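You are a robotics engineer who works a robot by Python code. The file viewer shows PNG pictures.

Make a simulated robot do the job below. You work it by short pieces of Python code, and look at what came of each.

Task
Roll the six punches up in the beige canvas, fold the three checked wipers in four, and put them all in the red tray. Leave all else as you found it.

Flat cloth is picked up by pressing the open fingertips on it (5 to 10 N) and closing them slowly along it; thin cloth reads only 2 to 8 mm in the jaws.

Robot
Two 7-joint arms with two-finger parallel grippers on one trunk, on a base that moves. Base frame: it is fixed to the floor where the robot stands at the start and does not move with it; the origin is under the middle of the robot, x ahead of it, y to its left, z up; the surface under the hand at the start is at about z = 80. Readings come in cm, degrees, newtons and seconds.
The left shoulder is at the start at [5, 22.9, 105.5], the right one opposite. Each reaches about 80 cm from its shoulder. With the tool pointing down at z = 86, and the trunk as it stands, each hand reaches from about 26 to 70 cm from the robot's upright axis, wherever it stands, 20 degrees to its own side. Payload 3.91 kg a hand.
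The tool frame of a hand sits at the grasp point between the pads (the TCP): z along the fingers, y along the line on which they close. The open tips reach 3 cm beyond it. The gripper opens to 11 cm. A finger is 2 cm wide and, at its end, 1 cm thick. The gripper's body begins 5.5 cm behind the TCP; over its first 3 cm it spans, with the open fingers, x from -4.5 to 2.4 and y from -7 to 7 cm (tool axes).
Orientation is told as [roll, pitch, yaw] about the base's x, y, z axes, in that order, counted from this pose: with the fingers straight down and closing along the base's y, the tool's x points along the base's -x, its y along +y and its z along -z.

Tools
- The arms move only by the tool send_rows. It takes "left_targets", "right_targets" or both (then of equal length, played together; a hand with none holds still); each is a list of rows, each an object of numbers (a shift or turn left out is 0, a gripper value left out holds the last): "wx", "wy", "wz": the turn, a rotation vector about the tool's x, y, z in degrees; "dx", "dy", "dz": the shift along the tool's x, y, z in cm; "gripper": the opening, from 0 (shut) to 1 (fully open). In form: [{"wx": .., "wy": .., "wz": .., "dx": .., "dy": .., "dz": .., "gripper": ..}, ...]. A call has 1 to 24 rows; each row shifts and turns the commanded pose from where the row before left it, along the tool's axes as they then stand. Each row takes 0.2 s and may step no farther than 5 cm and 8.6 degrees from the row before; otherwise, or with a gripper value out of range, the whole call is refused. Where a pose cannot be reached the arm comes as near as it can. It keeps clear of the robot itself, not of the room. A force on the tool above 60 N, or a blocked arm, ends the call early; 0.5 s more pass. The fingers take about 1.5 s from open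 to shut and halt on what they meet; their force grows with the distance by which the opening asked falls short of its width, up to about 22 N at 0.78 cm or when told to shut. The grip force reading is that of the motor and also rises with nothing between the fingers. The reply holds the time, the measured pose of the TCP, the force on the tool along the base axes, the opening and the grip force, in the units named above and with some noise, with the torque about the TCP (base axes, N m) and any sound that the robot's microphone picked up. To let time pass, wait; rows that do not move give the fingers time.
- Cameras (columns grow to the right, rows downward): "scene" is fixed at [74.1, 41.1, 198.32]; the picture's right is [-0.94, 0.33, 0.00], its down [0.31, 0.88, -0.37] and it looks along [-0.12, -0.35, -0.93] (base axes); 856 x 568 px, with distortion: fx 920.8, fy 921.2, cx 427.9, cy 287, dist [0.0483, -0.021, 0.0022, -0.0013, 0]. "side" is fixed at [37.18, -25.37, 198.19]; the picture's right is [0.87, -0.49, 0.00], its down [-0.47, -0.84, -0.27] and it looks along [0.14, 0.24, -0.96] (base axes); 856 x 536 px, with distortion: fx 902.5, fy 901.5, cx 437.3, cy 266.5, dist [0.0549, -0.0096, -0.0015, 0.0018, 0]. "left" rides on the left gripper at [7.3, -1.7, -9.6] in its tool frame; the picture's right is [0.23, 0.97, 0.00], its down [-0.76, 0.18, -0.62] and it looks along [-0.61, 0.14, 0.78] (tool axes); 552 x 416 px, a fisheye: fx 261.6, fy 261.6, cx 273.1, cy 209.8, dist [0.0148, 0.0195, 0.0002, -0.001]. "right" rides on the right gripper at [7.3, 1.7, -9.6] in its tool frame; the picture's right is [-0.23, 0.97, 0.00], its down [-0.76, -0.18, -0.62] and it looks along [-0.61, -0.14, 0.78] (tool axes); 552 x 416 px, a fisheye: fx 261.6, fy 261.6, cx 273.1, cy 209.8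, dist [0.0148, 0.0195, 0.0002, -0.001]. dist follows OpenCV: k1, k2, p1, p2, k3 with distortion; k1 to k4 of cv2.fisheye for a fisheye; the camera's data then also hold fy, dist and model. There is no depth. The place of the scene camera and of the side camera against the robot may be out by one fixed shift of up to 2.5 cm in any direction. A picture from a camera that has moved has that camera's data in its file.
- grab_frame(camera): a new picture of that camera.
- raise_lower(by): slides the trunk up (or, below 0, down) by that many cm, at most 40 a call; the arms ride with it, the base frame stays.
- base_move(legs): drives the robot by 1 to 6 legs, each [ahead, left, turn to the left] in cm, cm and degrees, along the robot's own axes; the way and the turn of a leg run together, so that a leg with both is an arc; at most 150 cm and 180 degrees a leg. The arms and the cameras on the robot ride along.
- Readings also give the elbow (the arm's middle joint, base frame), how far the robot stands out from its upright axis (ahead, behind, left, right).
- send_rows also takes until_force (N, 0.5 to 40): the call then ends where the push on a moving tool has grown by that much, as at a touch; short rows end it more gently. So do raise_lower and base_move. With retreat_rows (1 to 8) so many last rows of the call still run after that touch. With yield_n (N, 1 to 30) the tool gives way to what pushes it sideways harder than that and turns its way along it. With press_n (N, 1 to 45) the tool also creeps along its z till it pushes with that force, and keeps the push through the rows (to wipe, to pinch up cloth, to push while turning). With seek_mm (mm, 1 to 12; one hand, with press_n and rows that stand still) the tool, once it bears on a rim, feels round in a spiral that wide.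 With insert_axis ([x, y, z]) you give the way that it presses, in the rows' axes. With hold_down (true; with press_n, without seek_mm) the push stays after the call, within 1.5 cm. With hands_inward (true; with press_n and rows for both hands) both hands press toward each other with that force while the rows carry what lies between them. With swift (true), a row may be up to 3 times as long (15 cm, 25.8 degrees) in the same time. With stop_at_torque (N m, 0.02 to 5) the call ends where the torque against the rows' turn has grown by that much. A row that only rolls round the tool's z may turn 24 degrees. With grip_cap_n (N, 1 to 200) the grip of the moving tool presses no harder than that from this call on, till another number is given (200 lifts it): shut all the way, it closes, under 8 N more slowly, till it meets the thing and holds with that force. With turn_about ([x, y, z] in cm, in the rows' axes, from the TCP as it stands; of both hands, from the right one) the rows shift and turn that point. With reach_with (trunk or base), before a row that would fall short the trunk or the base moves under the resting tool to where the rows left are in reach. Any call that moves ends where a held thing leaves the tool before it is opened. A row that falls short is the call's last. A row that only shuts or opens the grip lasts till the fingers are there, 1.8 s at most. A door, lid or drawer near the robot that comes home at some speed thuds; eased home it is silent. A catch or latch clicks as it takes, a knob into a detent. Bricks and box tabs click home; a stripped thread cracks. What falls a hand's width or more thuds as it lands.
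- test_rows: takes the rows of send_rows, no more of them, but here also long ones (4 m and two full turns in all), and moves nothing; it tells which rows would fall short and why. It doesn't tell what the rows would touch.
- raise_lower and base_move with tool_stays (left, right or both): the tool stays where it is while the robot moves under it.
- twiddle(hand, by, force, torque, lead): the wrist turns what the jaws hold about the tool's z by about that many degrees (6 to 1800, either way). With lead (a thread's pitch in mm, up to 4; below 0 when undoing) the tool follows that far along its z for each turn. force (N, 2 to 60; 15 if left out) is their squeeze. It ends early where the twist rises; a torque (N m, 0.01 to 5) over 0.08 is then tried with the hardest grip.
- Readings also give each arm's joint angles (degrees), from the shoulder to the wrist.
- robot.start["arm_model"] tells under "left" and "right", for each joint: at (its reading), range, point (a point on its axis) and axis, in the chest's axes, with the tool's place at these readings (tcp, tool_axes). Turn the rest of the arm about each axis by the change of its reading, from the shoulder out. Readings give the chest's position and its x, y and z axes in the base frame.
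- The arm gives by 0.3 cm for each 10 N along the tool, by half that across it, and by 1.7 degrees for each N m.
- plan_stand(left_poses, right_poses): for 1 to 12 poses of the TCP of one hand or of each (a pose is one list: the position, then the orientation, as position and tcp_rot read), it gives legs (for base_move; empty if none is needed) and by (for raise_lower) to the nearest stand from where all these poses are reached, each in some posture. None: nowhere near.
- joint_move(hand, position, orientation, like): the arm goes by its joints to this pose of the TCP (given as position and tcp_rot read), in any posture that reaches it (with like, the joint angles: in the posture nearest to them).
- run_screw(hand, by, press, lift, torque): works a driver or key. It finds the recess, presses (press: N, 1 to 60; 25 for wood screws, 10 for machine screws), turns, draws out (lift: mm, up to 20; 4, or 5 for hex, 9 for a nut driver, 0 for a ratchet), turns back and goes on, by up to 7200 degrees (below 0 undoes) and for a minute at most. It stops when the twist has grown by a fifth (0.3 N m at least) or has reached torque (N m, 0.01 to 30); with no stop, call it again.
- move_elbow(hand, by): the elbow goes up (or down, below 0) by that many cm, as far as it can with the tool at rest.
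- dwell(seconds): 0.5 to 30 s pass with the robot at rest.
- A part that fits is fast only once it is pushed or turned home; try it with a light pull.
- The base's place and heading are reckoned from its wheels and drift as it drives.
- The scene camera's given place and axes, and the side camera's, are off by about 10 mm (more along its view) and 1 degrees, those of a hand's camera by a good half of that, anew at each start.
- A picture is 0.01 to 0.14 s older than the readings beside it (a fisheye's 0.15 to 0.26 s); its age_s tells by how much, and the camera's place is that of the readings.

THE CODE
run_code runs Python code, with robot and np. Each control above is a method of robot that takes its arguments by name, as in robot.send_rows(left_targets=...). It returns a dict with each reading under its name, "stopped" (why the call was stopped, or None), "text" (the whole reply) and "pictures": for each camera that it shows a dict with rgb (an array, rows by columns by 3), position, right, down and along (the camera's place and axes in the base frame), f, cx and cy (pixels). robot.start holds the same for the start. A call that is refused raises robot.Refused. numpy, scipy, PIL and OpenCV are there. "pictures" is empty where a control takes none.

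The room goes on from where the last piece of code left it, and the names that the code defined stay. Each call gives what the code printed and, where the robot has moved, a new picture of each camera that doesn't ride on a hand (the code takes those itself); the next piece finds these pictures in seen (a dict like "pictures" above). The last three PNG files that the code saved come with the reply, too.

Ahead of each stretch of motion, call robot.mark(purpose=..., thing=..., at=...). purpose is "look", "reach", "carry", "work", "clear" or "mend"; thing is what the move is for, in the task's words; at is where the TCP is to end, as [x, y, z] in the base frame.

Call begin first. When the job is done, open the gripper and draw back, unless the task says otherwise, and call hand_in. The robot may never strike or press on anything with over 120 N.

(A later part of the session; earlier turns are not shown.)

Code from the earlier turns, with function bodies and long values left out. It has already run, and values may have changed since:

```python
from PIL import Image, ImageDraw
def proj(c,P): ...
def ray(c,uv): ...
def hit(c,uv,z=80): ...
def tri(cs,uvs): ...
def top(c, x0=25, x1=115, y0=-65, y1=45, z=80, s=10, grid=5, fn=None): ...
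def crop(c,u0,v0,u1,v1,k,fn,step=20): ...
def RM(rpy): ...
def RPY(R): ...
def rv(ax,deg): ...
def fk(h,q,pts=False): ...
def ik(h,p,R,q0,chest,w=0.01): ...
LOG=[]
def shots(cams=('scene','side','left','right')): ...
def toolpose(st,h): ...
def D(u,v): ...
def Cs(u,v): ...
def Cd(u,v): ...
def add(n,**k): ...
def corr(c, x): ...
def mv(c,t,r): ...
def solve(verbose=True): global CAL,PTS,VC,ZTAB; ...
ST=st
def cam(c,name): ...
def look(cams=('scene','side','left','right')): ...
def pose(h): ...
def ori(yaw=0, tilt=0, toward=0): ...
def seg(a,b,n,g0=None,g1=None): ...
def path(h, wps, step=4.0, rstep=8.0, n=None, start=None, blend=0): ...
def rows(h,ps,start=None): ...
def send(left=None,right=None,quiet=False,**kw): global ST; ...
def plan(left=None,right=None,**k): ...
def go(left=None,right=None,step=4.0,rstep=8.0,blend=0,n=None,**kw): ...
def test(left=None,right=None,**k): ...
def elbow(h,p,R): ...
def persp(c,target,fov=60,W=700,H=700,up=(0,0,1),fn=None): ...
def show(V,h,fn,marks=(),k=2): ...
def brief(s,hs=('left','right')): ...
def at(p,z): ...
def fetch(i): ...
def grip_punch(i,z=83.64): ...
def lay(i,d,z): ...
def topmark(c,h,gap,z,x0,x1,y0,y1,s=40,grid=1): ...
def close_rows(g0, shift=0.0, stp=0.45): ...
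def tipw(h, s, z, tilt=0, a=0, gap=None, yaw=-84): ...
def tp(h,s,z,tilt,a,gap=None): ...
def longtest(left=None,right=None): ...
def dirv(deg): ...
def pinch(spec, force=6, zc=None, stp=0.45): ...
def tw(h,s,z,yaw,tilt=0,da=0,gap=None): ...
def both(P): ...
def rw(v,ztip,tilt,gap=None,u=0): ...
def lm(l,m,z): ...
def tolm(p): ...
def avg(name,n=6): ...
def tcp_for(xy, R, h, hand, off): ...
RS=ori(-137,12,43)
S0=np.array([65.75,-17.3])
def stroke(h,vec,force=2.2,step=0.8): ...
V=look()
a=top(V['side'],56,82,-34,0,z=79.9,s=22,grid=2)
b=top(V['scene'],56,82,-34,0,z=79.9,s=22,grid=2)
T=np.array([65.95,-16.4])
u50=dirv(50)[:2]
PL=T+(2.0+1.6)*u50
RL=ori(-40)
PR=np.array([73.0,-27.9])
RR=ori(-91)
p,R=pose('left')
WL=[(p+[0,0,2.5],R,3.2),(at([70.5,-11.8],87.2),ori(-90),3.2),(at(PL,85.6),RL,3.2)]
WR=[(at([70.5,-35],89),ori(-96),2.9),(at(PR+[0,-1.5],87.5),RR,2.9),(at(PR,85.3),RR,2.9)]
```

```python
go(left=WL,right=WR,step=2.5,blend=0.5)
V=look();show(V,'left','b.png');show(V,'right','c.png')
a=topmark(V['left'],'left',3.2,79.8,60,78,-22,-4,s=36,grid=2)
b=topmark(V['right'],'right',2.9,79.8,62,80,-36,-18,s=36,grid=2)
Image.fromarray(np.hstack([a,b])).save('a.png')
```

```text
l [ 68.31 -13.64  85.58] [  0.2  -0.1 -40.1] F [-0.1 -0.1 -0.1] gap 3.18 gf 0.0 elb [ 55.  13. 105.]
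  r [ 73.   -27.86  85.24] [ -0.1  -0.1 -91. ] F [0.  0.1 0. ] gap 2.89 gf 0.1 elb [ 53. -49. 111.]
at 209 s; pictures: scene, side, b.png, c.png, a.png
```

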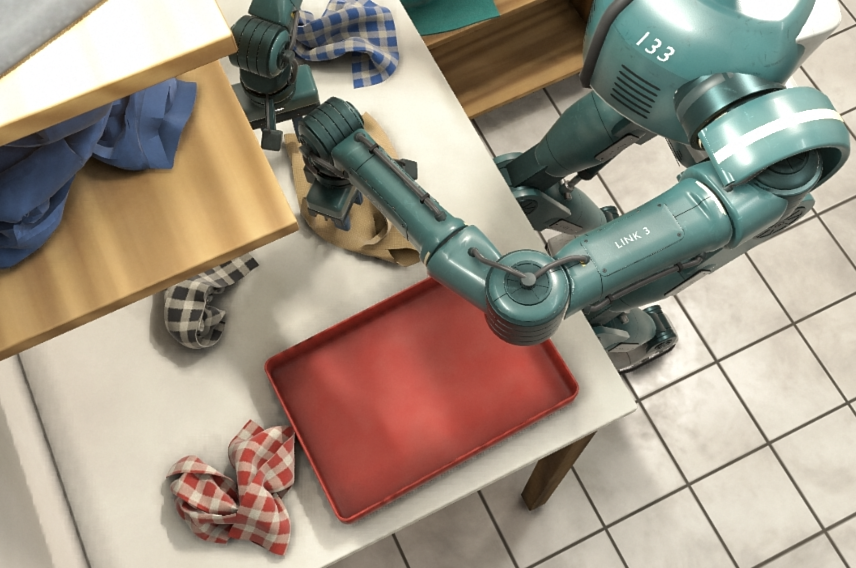

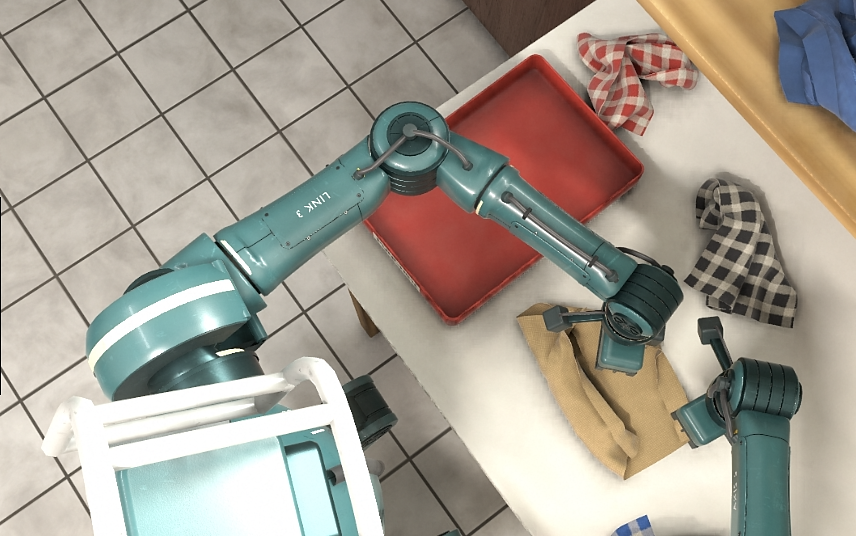

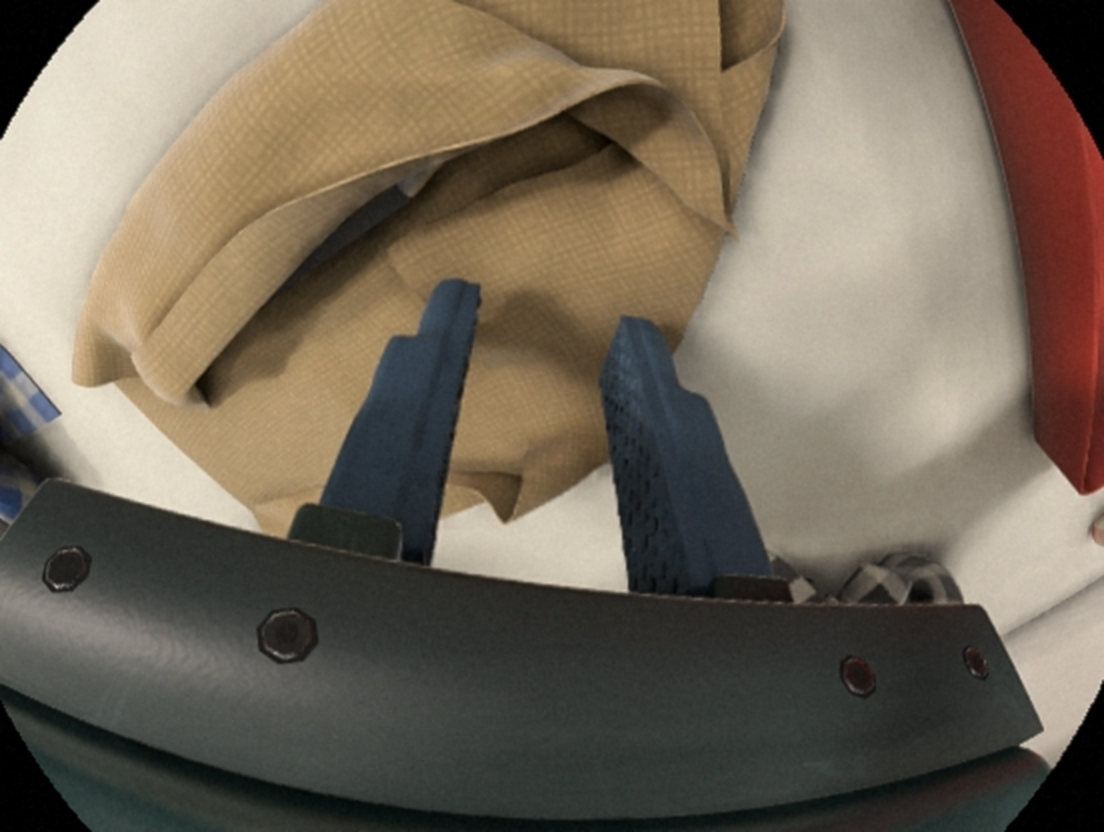

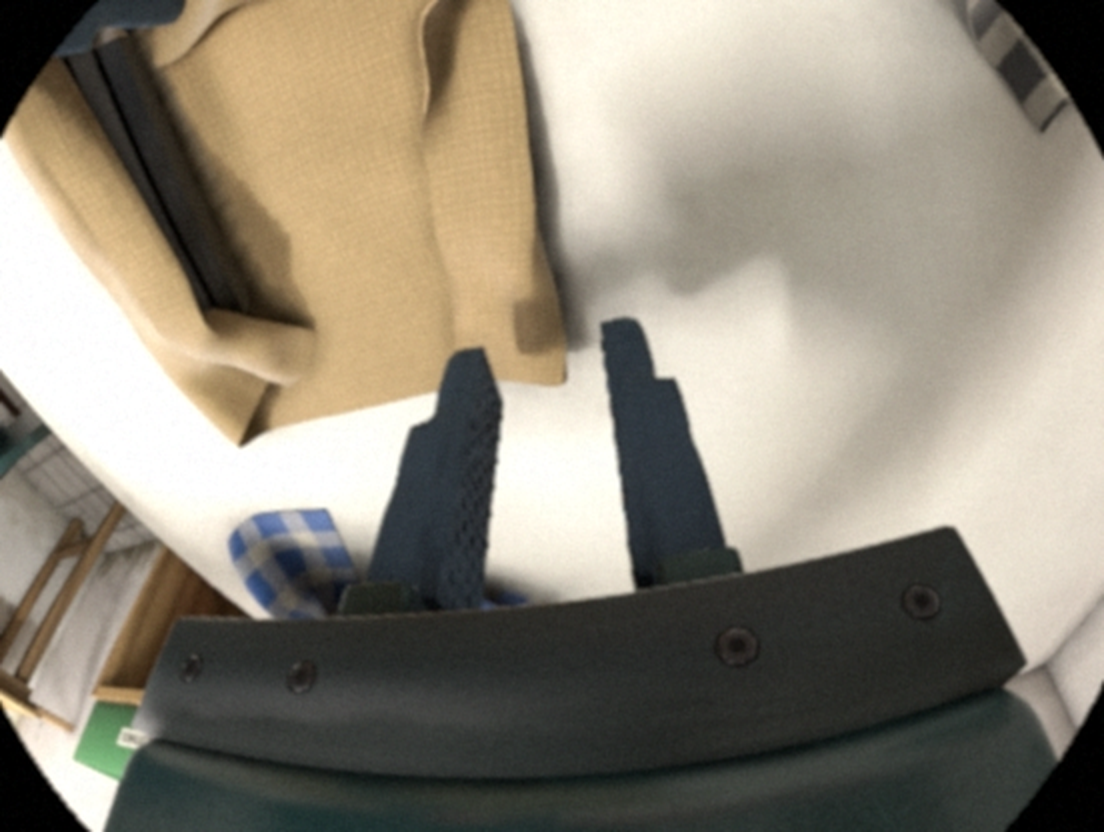

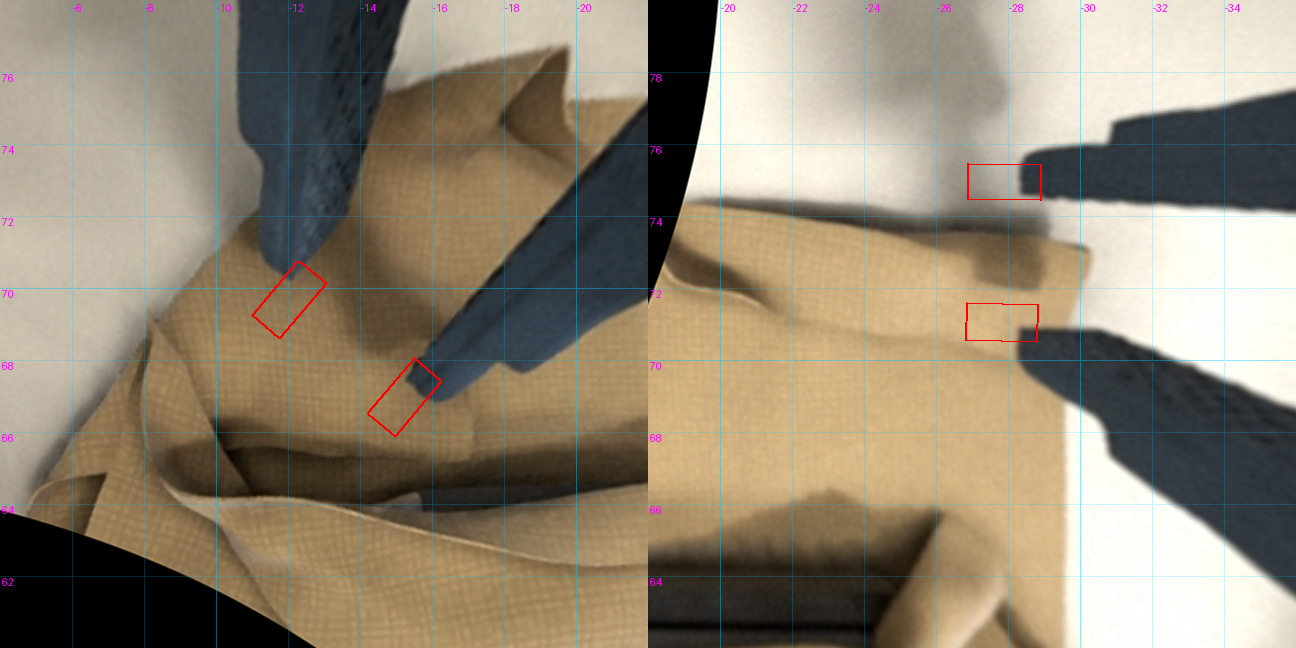

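```python
ZZ={'left':83.45,'right':82.95}
pinch({'left':(np.array([67.72,-14.33]),RL,3.2,1.5*dirv(50)),'right':(np.array([72.68,-28.1]),RR,2.9,1.35*dirv(-1))},force=5.2,zc=ZZ,stp=0.35)
V=look();show(V,'left','b.png');show(V,'right','c.png')
```

```text
l [ 67.63 -14.34  83.36] [  0.2  -0.2 -40.3] F [0.  0.1 2.9] gap 3.18 gf 0.0 elb [ 55.  13. 104.]
  r [ 72.66 -28.12  82.88] [  0.   -0.1 -91. ] F [0.4 0.  1.2] gap 2.89 gf 0.0 elb [ 53. -49. 110.]
  l [ 68.55 -13.19  83.38] [ -0.5  -0.4 -40.2] F [-0.8 -1.2  4.9] gap 0.18 gf 21.8 elb [ 54.  13. 104.]
  r [ 73.99 -28.19  82.84] [ -0.2   0.  -90.8] F [-2.   0.3  6. ] gap 0.89 gf 7.5 elb [ 53. -48. 109.]
at 213 s; pictures: scene, side, b.png, c.png
```

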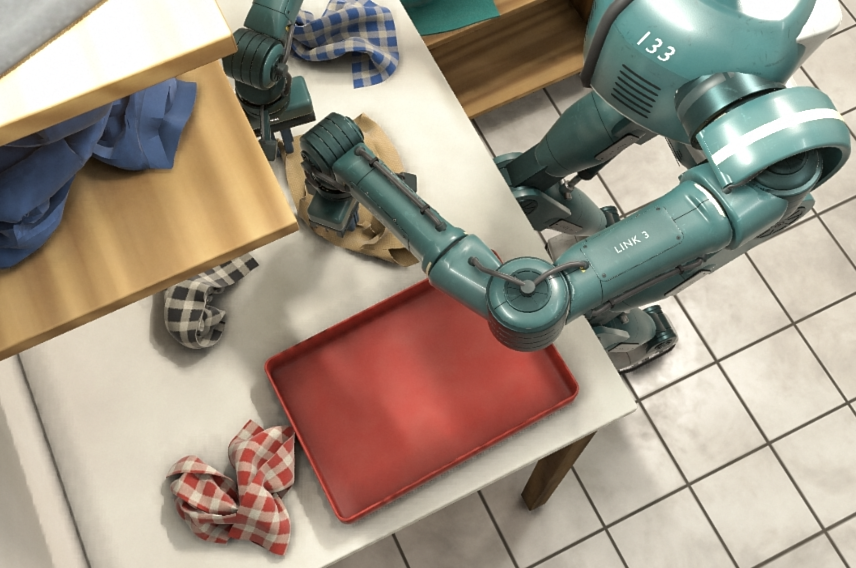

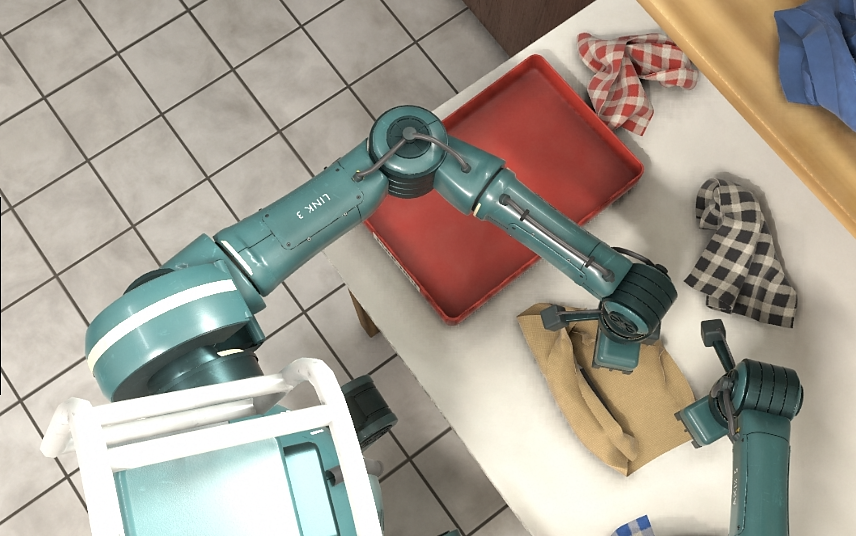

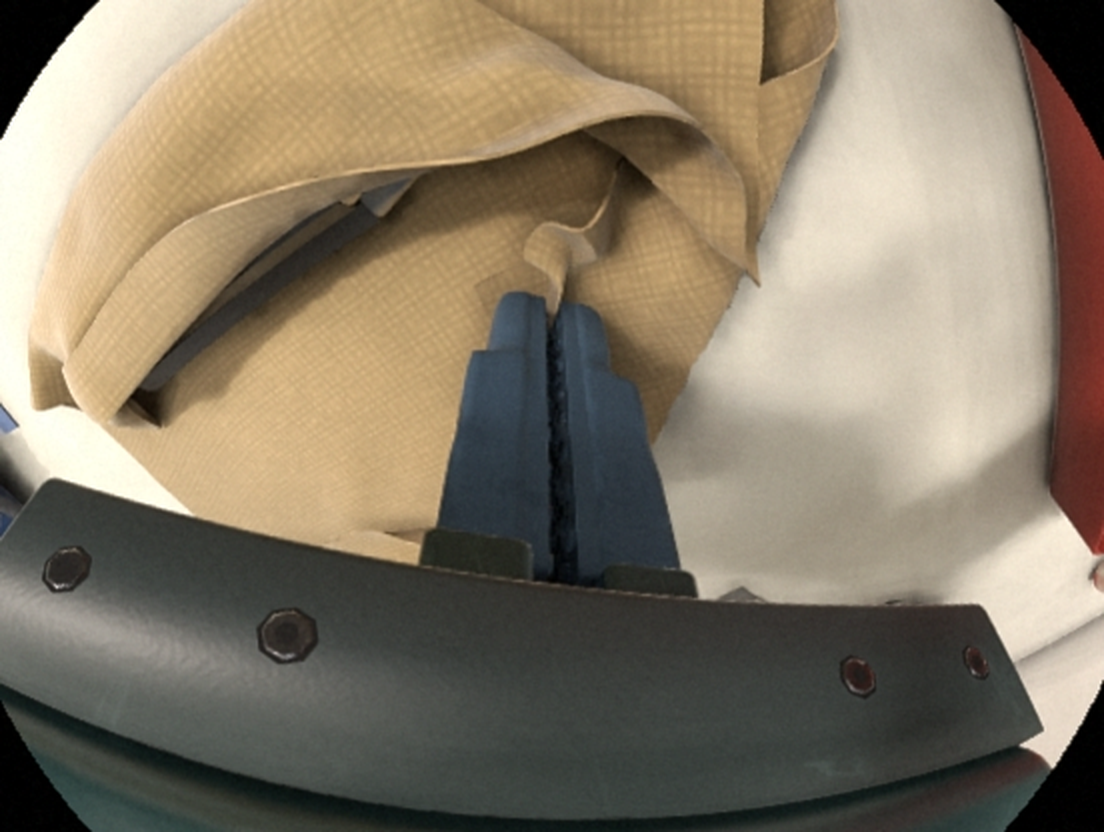

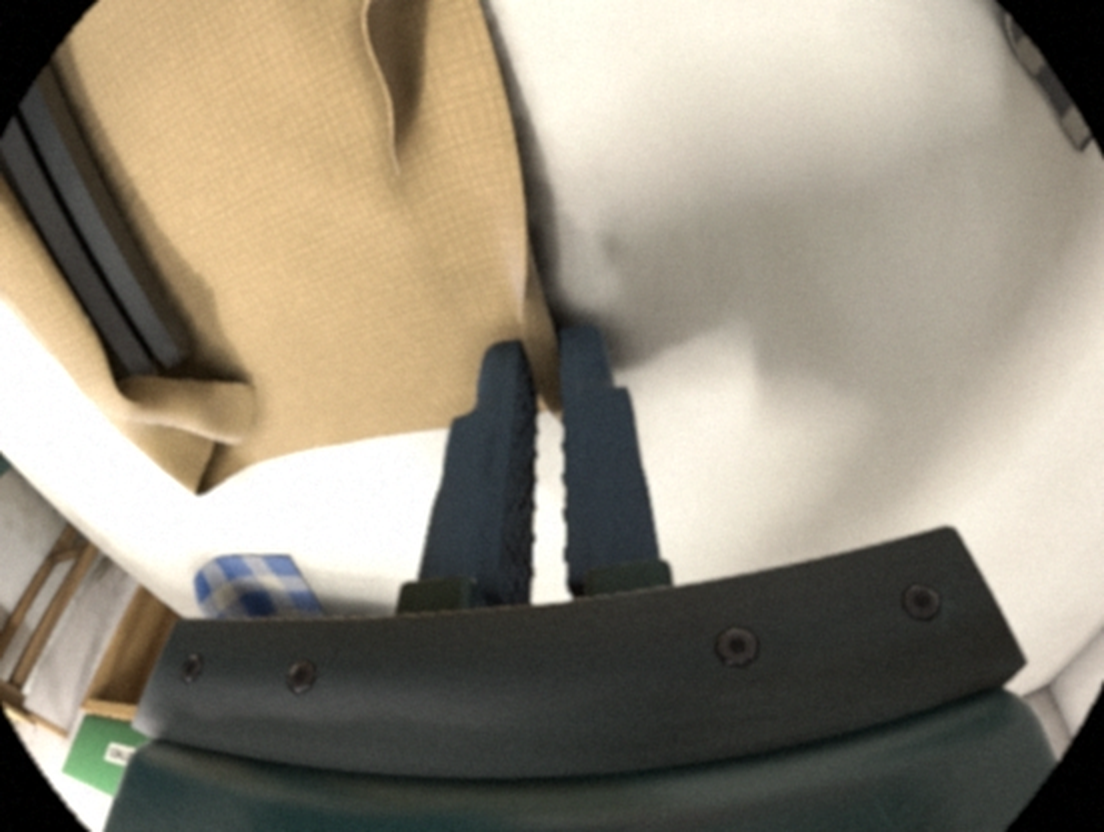

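```python
send(right=[{'gripper':0.0,'dz':-0.08},{},{},{}])
V=look(['right']);show(V,'right','c.png')
```

```text
r [ 73.97 -28.19  82.85] [ -0.1   0.  -90.8] F [0.3 0.1 4.3] gap 0.89 gf 7.1 elb [ 53. -48. 109.]
at 214 s; pictures: scene, side, c.png
```

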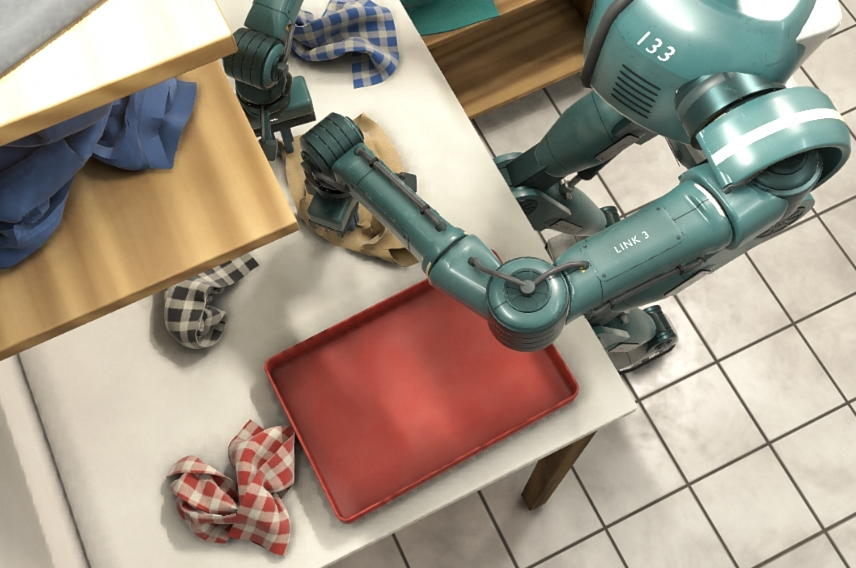

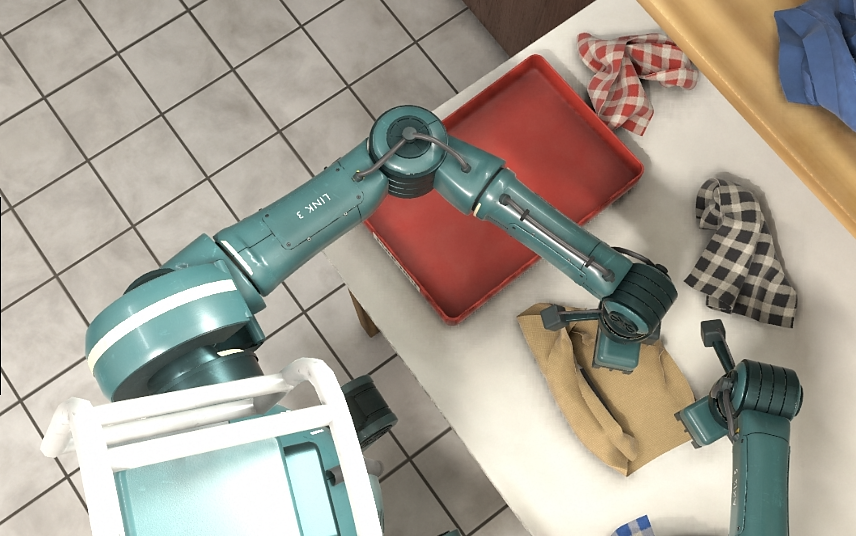

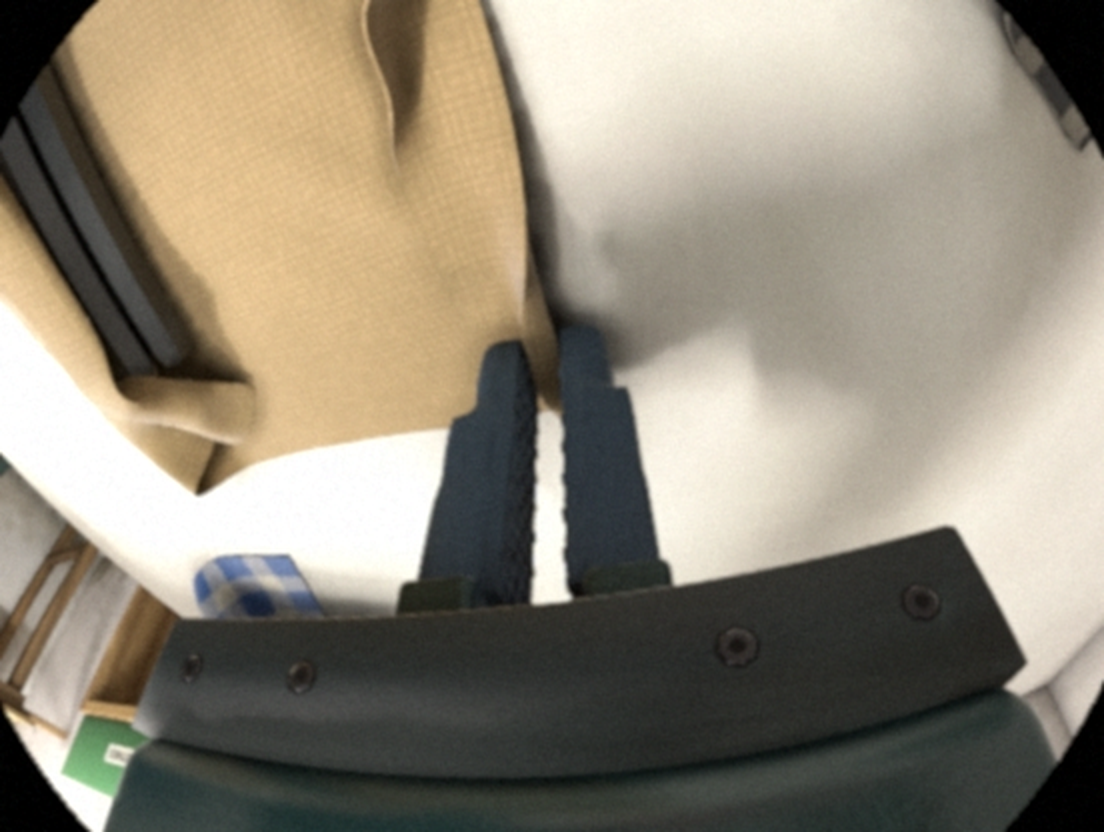

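```python
send(right=[{'gripper':0.0,'dz':-0.1},{'dz':-0.1},{},{},{}])
print(ST['text'])
V=look(['right']);show(V,'right','c.png')
```

```text
r [ 74.01 -28.17  82.91] [ -0.1   0.  -90.9] F [0.1 0.  0.6] gap 0.85 gf 6.1 elb [ 53. -48. 109.]
clock: 215.2
left_position: [68.58, -13.19, 83.38]
left_tcp_rot: [-0.5, -0.3, -40.2]
left_force: [-1.3, -0.9, 5.7]
left_mean force: [-1.45, -1.07, 5.79]
left_torque: [-0.02, 0.08, 0.01]
left_finger_gap: 0.18
left_gripper_force: 21.9
left_joint angles: [87.7, 13.4, -92.1, 79.1, 88.7, -86.5, 25.5]
left_elbow: [54.48, 13.49, 104.01]
right_position: [74.01, -28.17, 82.91]
right_tcp_rot: [-0.1, 0.0, -90.9]
right_force: [0.1, 0.0, 0.6]
right_mean force: [-0.06, 0.04, 1.14]
right_torque: [0.01, 0.03, 0.0]
right_finger_gap: 0.85
right_gripper_force: 6.1
right_joint angles: [99.6, 23.4, -112.7, 74.2, -75.8, 74.7, -42.0]
right_elbow: [53.01, -48.2, 109.41]
right joints allow a turn about the tool's z of: [220.0, -130.0]
trunk travel left (down, up): [-27.3, 23.0]
robot x, y, heading: [18.93, -14.07, 0.1]
stands out: [61.0, 30.0, 34.0, 41.0]
chest position: [18.94, -14.72, 105.3]
chest axes: [[1.0, 0.0022, 0.0006], [-0.0022, 1.0, 0.0001], [-0.0006, -0.0001, 1.0]]
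at 215 s; pictures: scene, side, c.png
```

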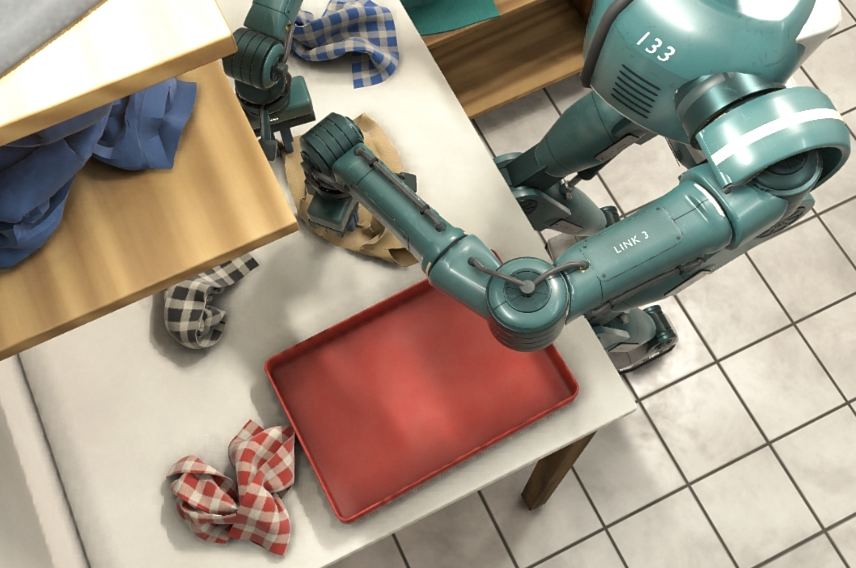

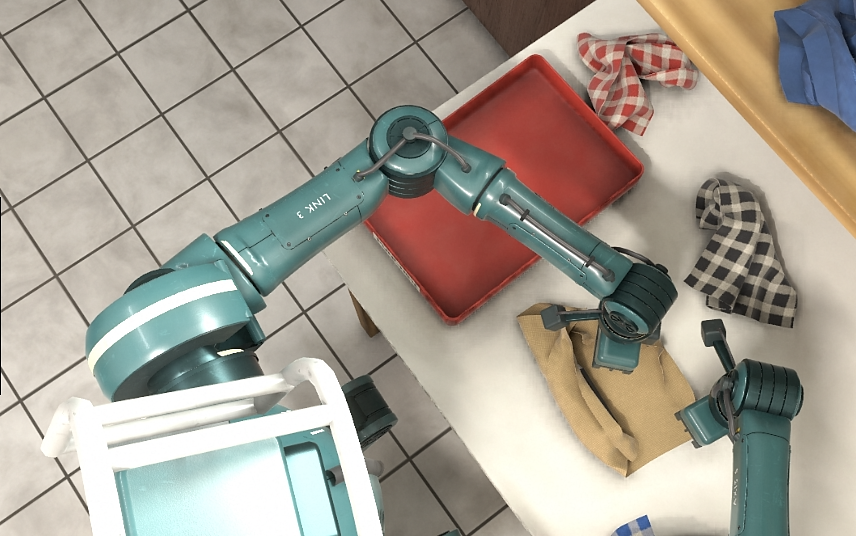

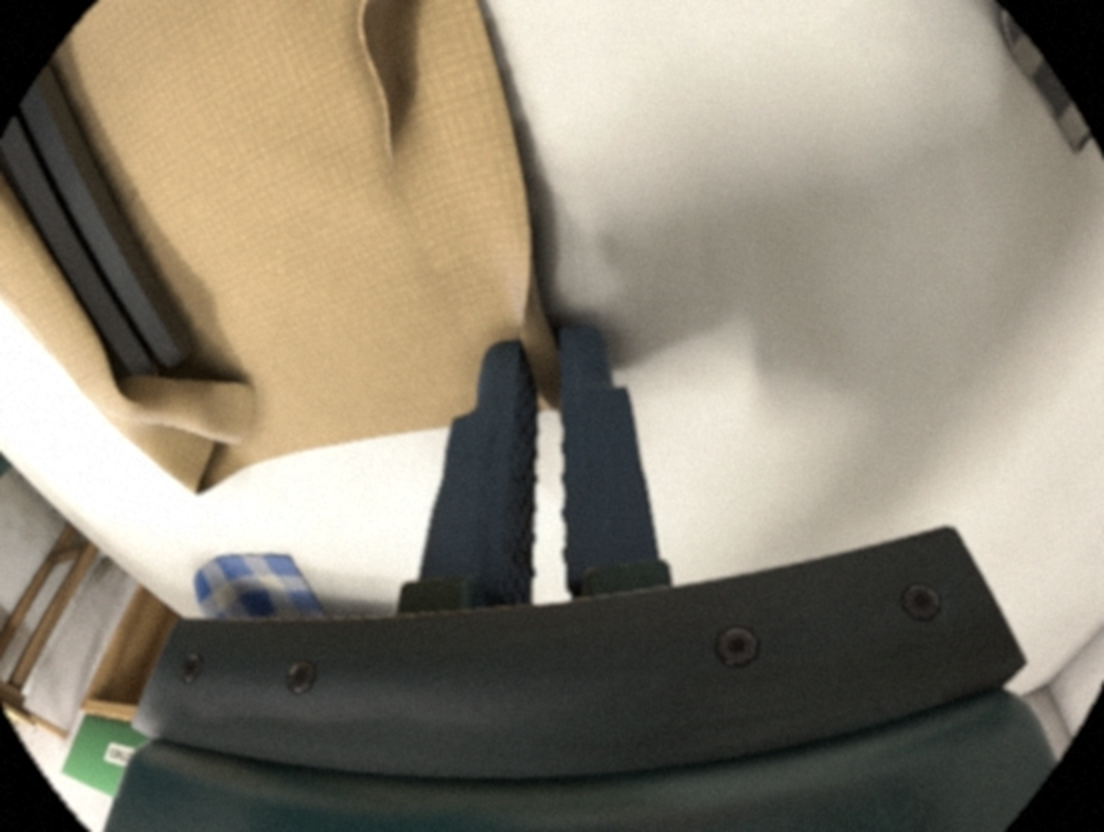

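```python
Rr=avg('right',8);crop(Rr,210,100,340,230,8,'c.png')
for t in LOG[-400:]:
    d={l.split(':')[0]:l.split(':',1)[1] for l in t.split('\n') if ':' in l}
    for h in('left','right'):
        g=float(d[h+'_finger_gap']);f=float(d[h+'_gripper_force'])
        if 0.25<g<1.1 : print(d['clock'],h,g,f,d[h+'_position'],d[h+'_force'])
```

```text
70.5 left 0.7 7.2  [52.94, -9.96, 83.26]  [-1.9, -0.1, 8.3]
 70.8 left 0.7 6.4  [52.94, -9.96, 83.26]  [-2.1, 0.0, 8.9]
 213.2 right 0.89 7.5  [73.99, -28.19, 82.84]  [-2.0, 0.3, 6.0]
 214.1 right 0.89 7.1  [73.97, -28.19, 82.85]  [0.3, 0.1, 4.3]
 215.2 right 0.85 6.1  [74.01, -28.17, 82.91]  [0.1, 0.0, 0.6]
at 215 s; pictures: c.png
```

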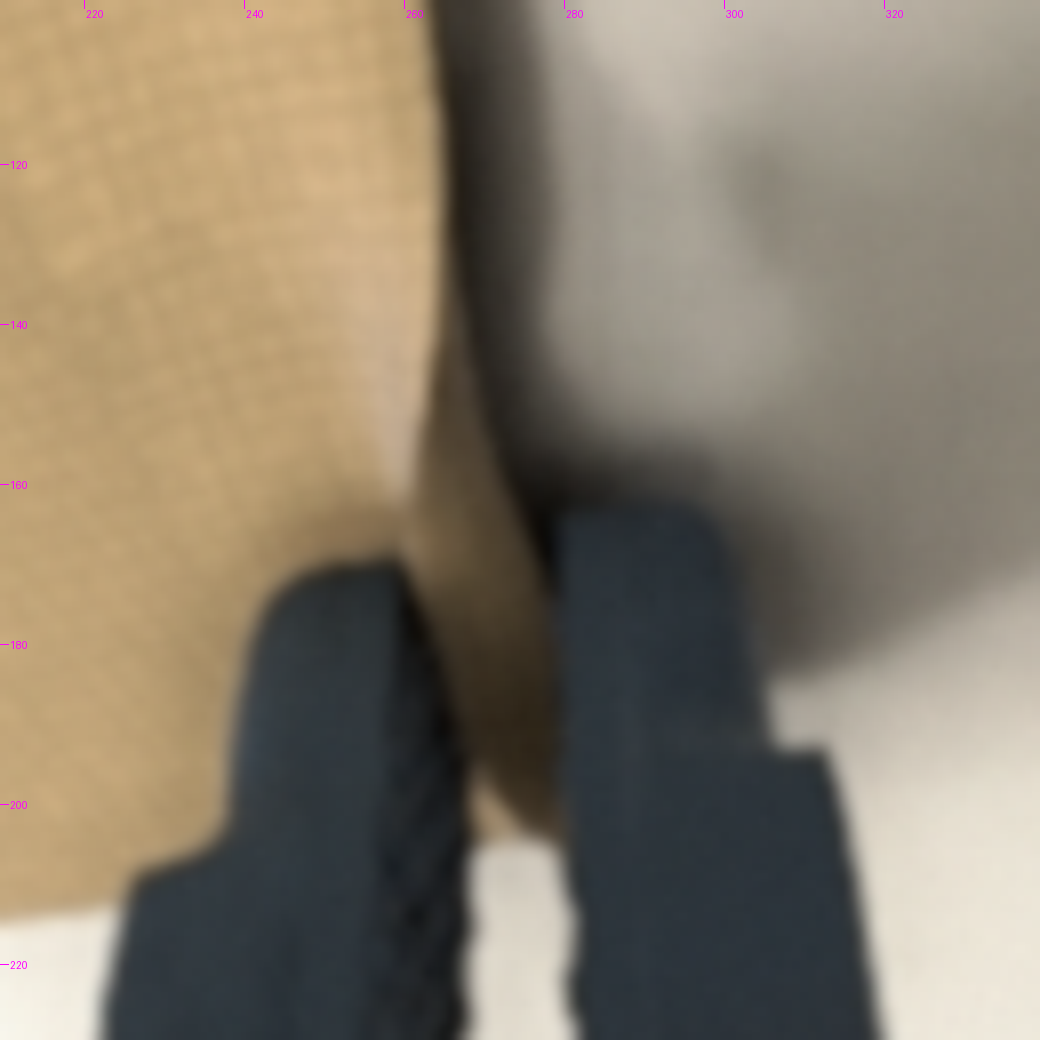

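```python
robot.mark(purpose='work',thing='far flap of the canvas round the punches',at=[53,-8,85])
send(right=[{'gripper':0.0,'dz':-0.2},{'dz':-0.3},{'dz':-0.4},{},{}],left=[{'dz':-0.3},{'dz':-0.4},{'dz':-0.5},{},{}])
Rr=avg('right',4);crop(Rr,170,60,380,250,5,'c.png')
V=look(['left']);show(V,'left','b.png')
```

```text
l [ 68.67 -13.12  84.32] [ -0.4  -0.2 -40.2] F [ 0.4 -0.1 -0.1] gap 0.18 gf 21.5 elb [ 54.  14. 104.]
  r [ 74.01 -28.16  83.75] [ -0.1   0.1 -90.8] F [-0.1  0.1  0. ] gap 0.85 gf 7.1 elb [ 53. -48. 110.]
at 216 s; pictures: scene, side, c.png, b.png
```

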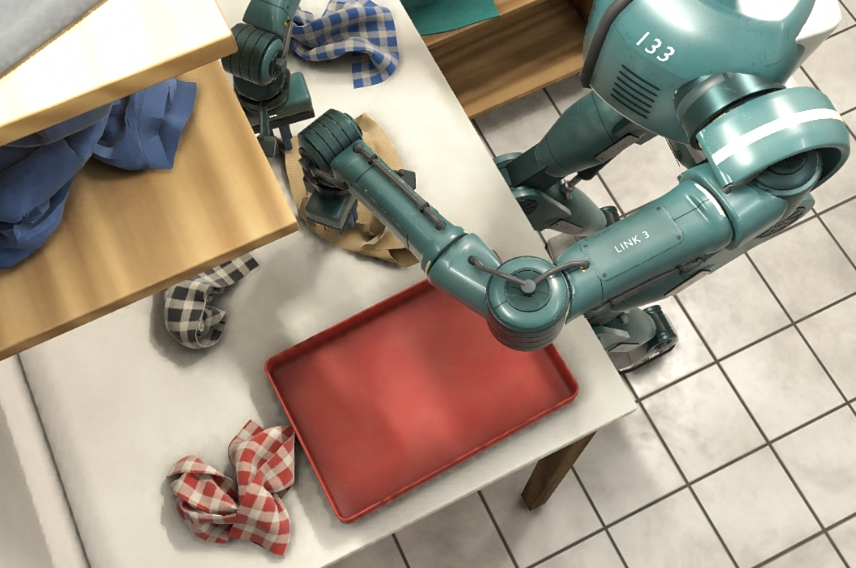

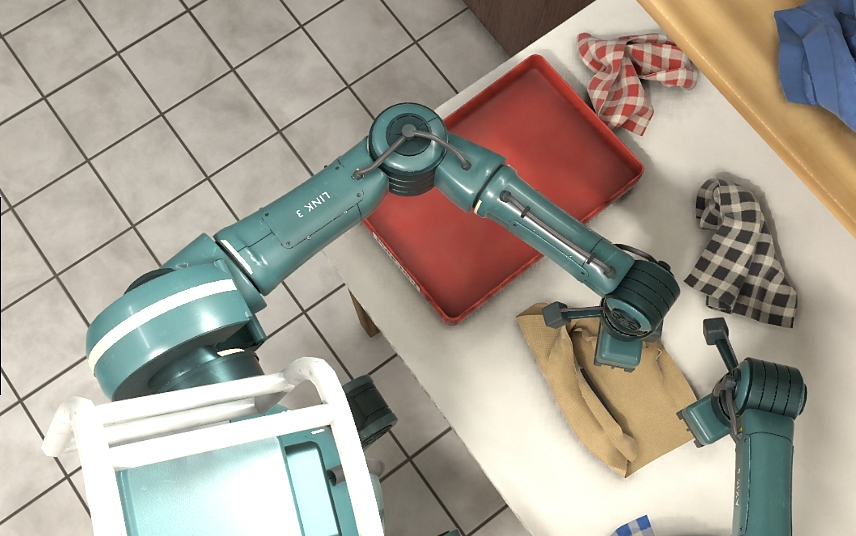

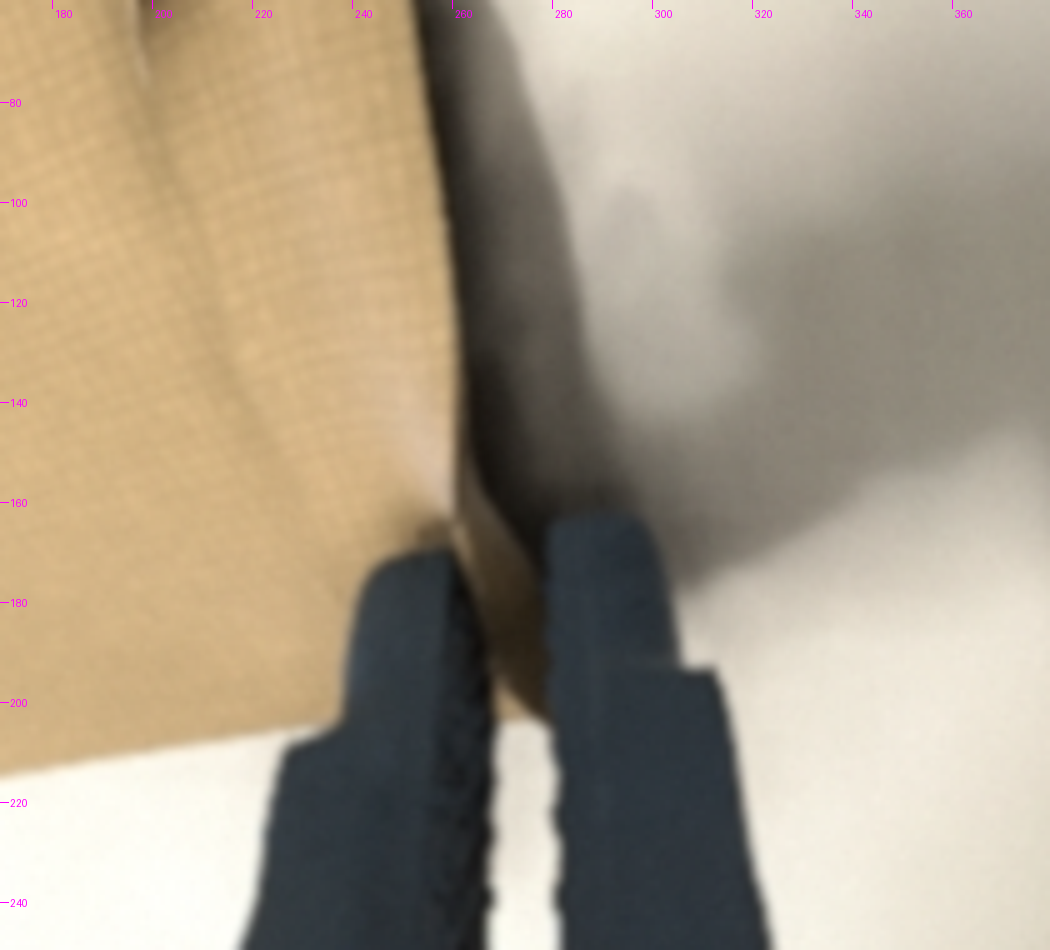

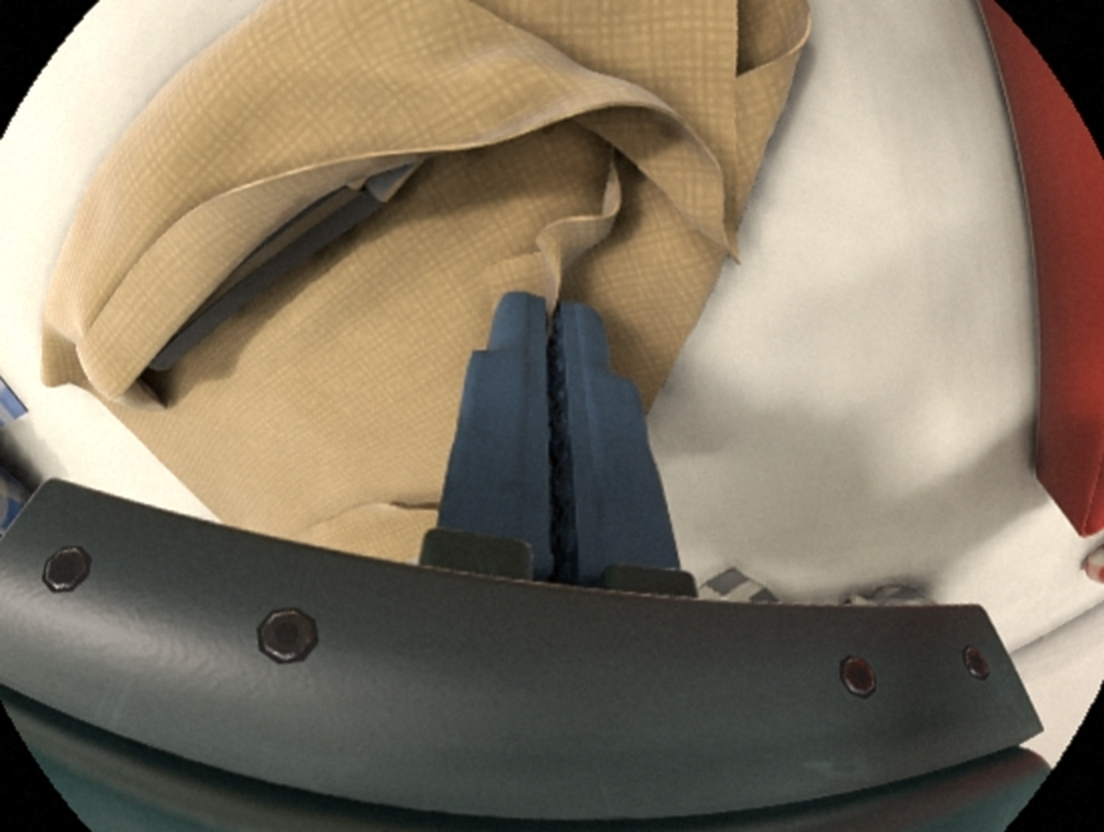

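```python
WL=[(np.array([69.5,-11.3,83.3+4.5]),ori(-62)),(np.array([68,-9.3,83.3+8.0]),ori(-90)),(np.array([64.3,-8.6,83.3+9.7]),ori(-112))]
WR=[(np.array([72,-28.2,82.9+4.8]),ori(-91)),(np.array([68.5,-28.2,82.9+8.2]),ori(-91)),(np.array([64.1,-28.2,82.9+9.6]),ori(-91))]
go(left=WL,right=WR,step=1.3,rstep=7,blend=0.4)
V=look();show(V,'left','b.png');show(V,'right','c.png')
```

```text
l [64.29 -8.63 92.97] [  -0.1    0.2 -111.9] F [ 0.2 -0.5 -0.2] gap 0.18 gf 22.1 elb [ 53.  19. 108.]
  r [ 64.08 -28.16  92.46] [  0.3   0.1 -91.1] F [ 0.4  0.2 -0.3] gap 0.85 gf 6.9 elb [ 48. -54. 116.]
at 219 s; pictures: scene, side, b.png, c.png
```

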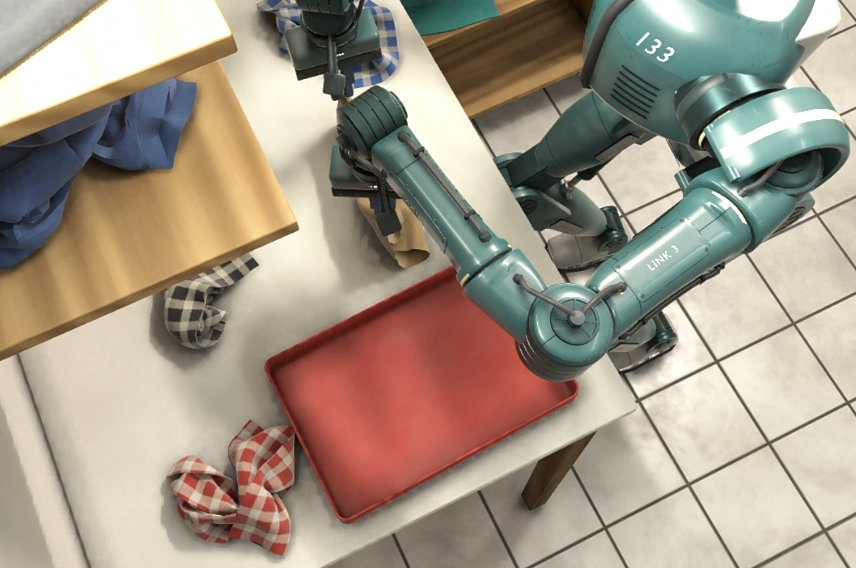

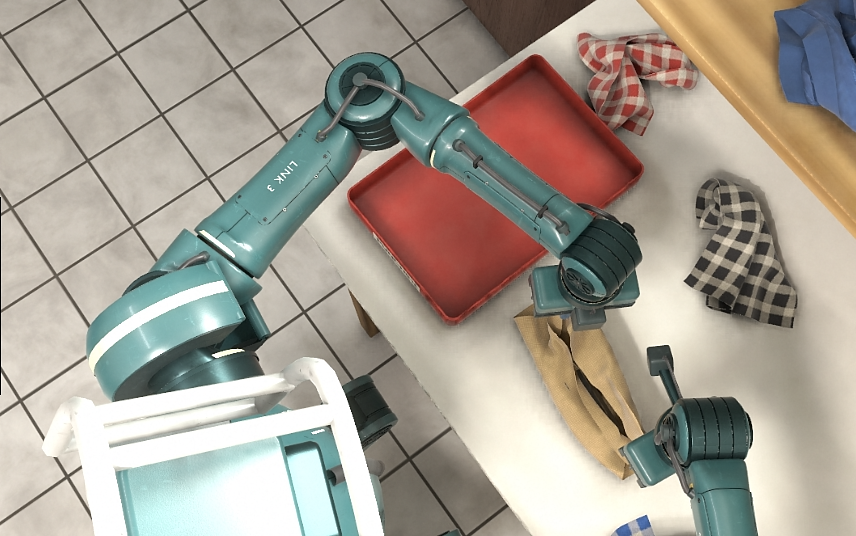

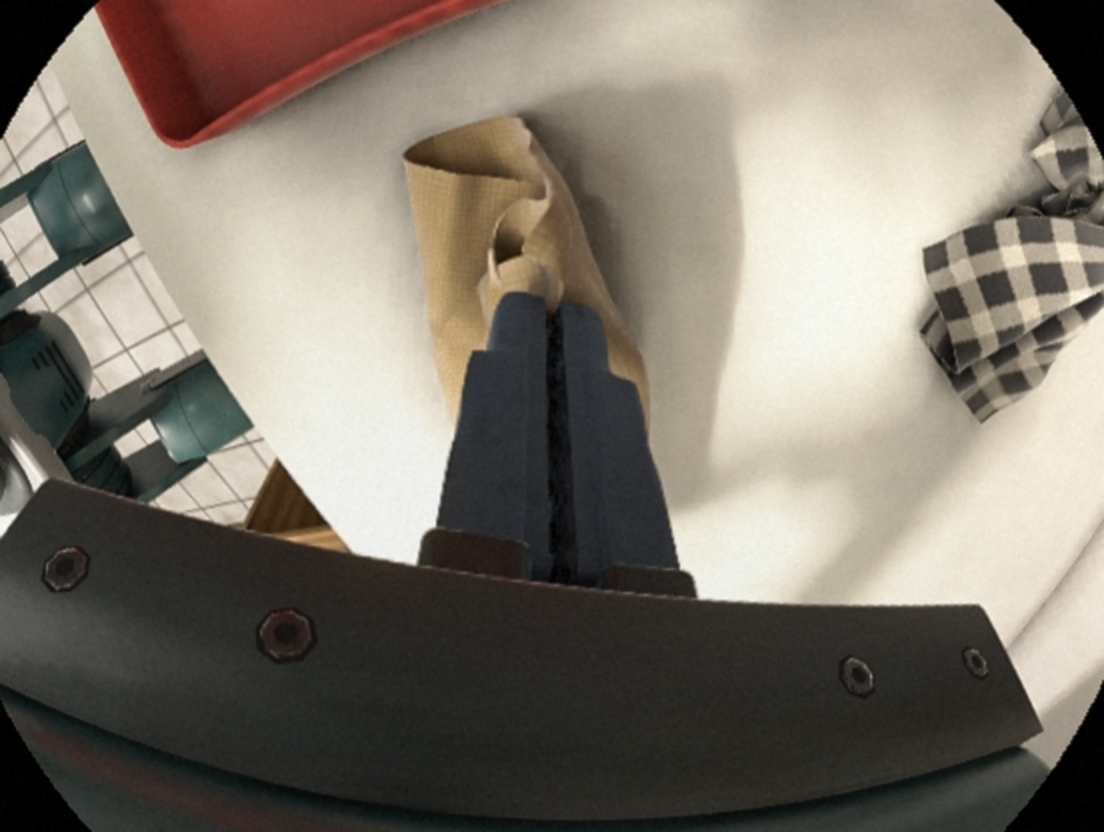

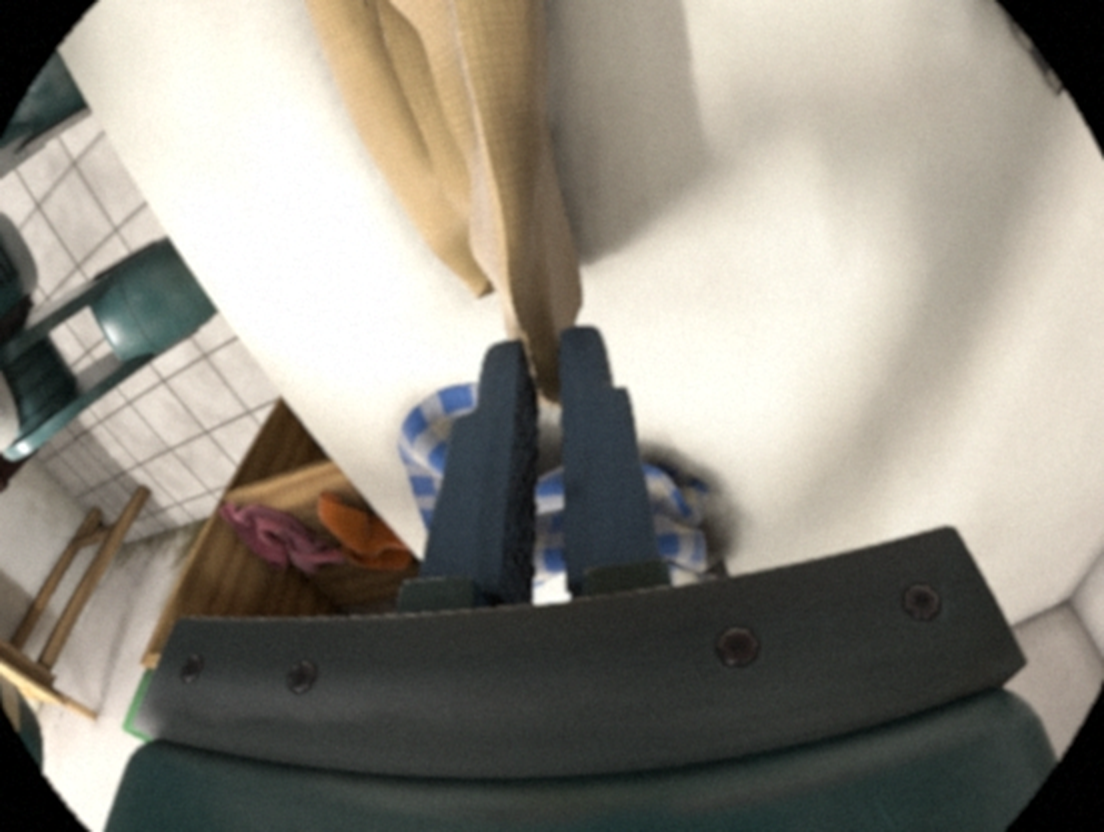

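```python
S=avg('side');crop(S,490,290,680,500,5,'a.png')
Rr=avg('right',4);crop(Rr,130,0,340,220,4.5,'c.png')
L=avg('left',4);crop(L,180,40,340,220,5,'b.png')
```

```text
at 219 s; pictures: a.png, c.png, b.png
```

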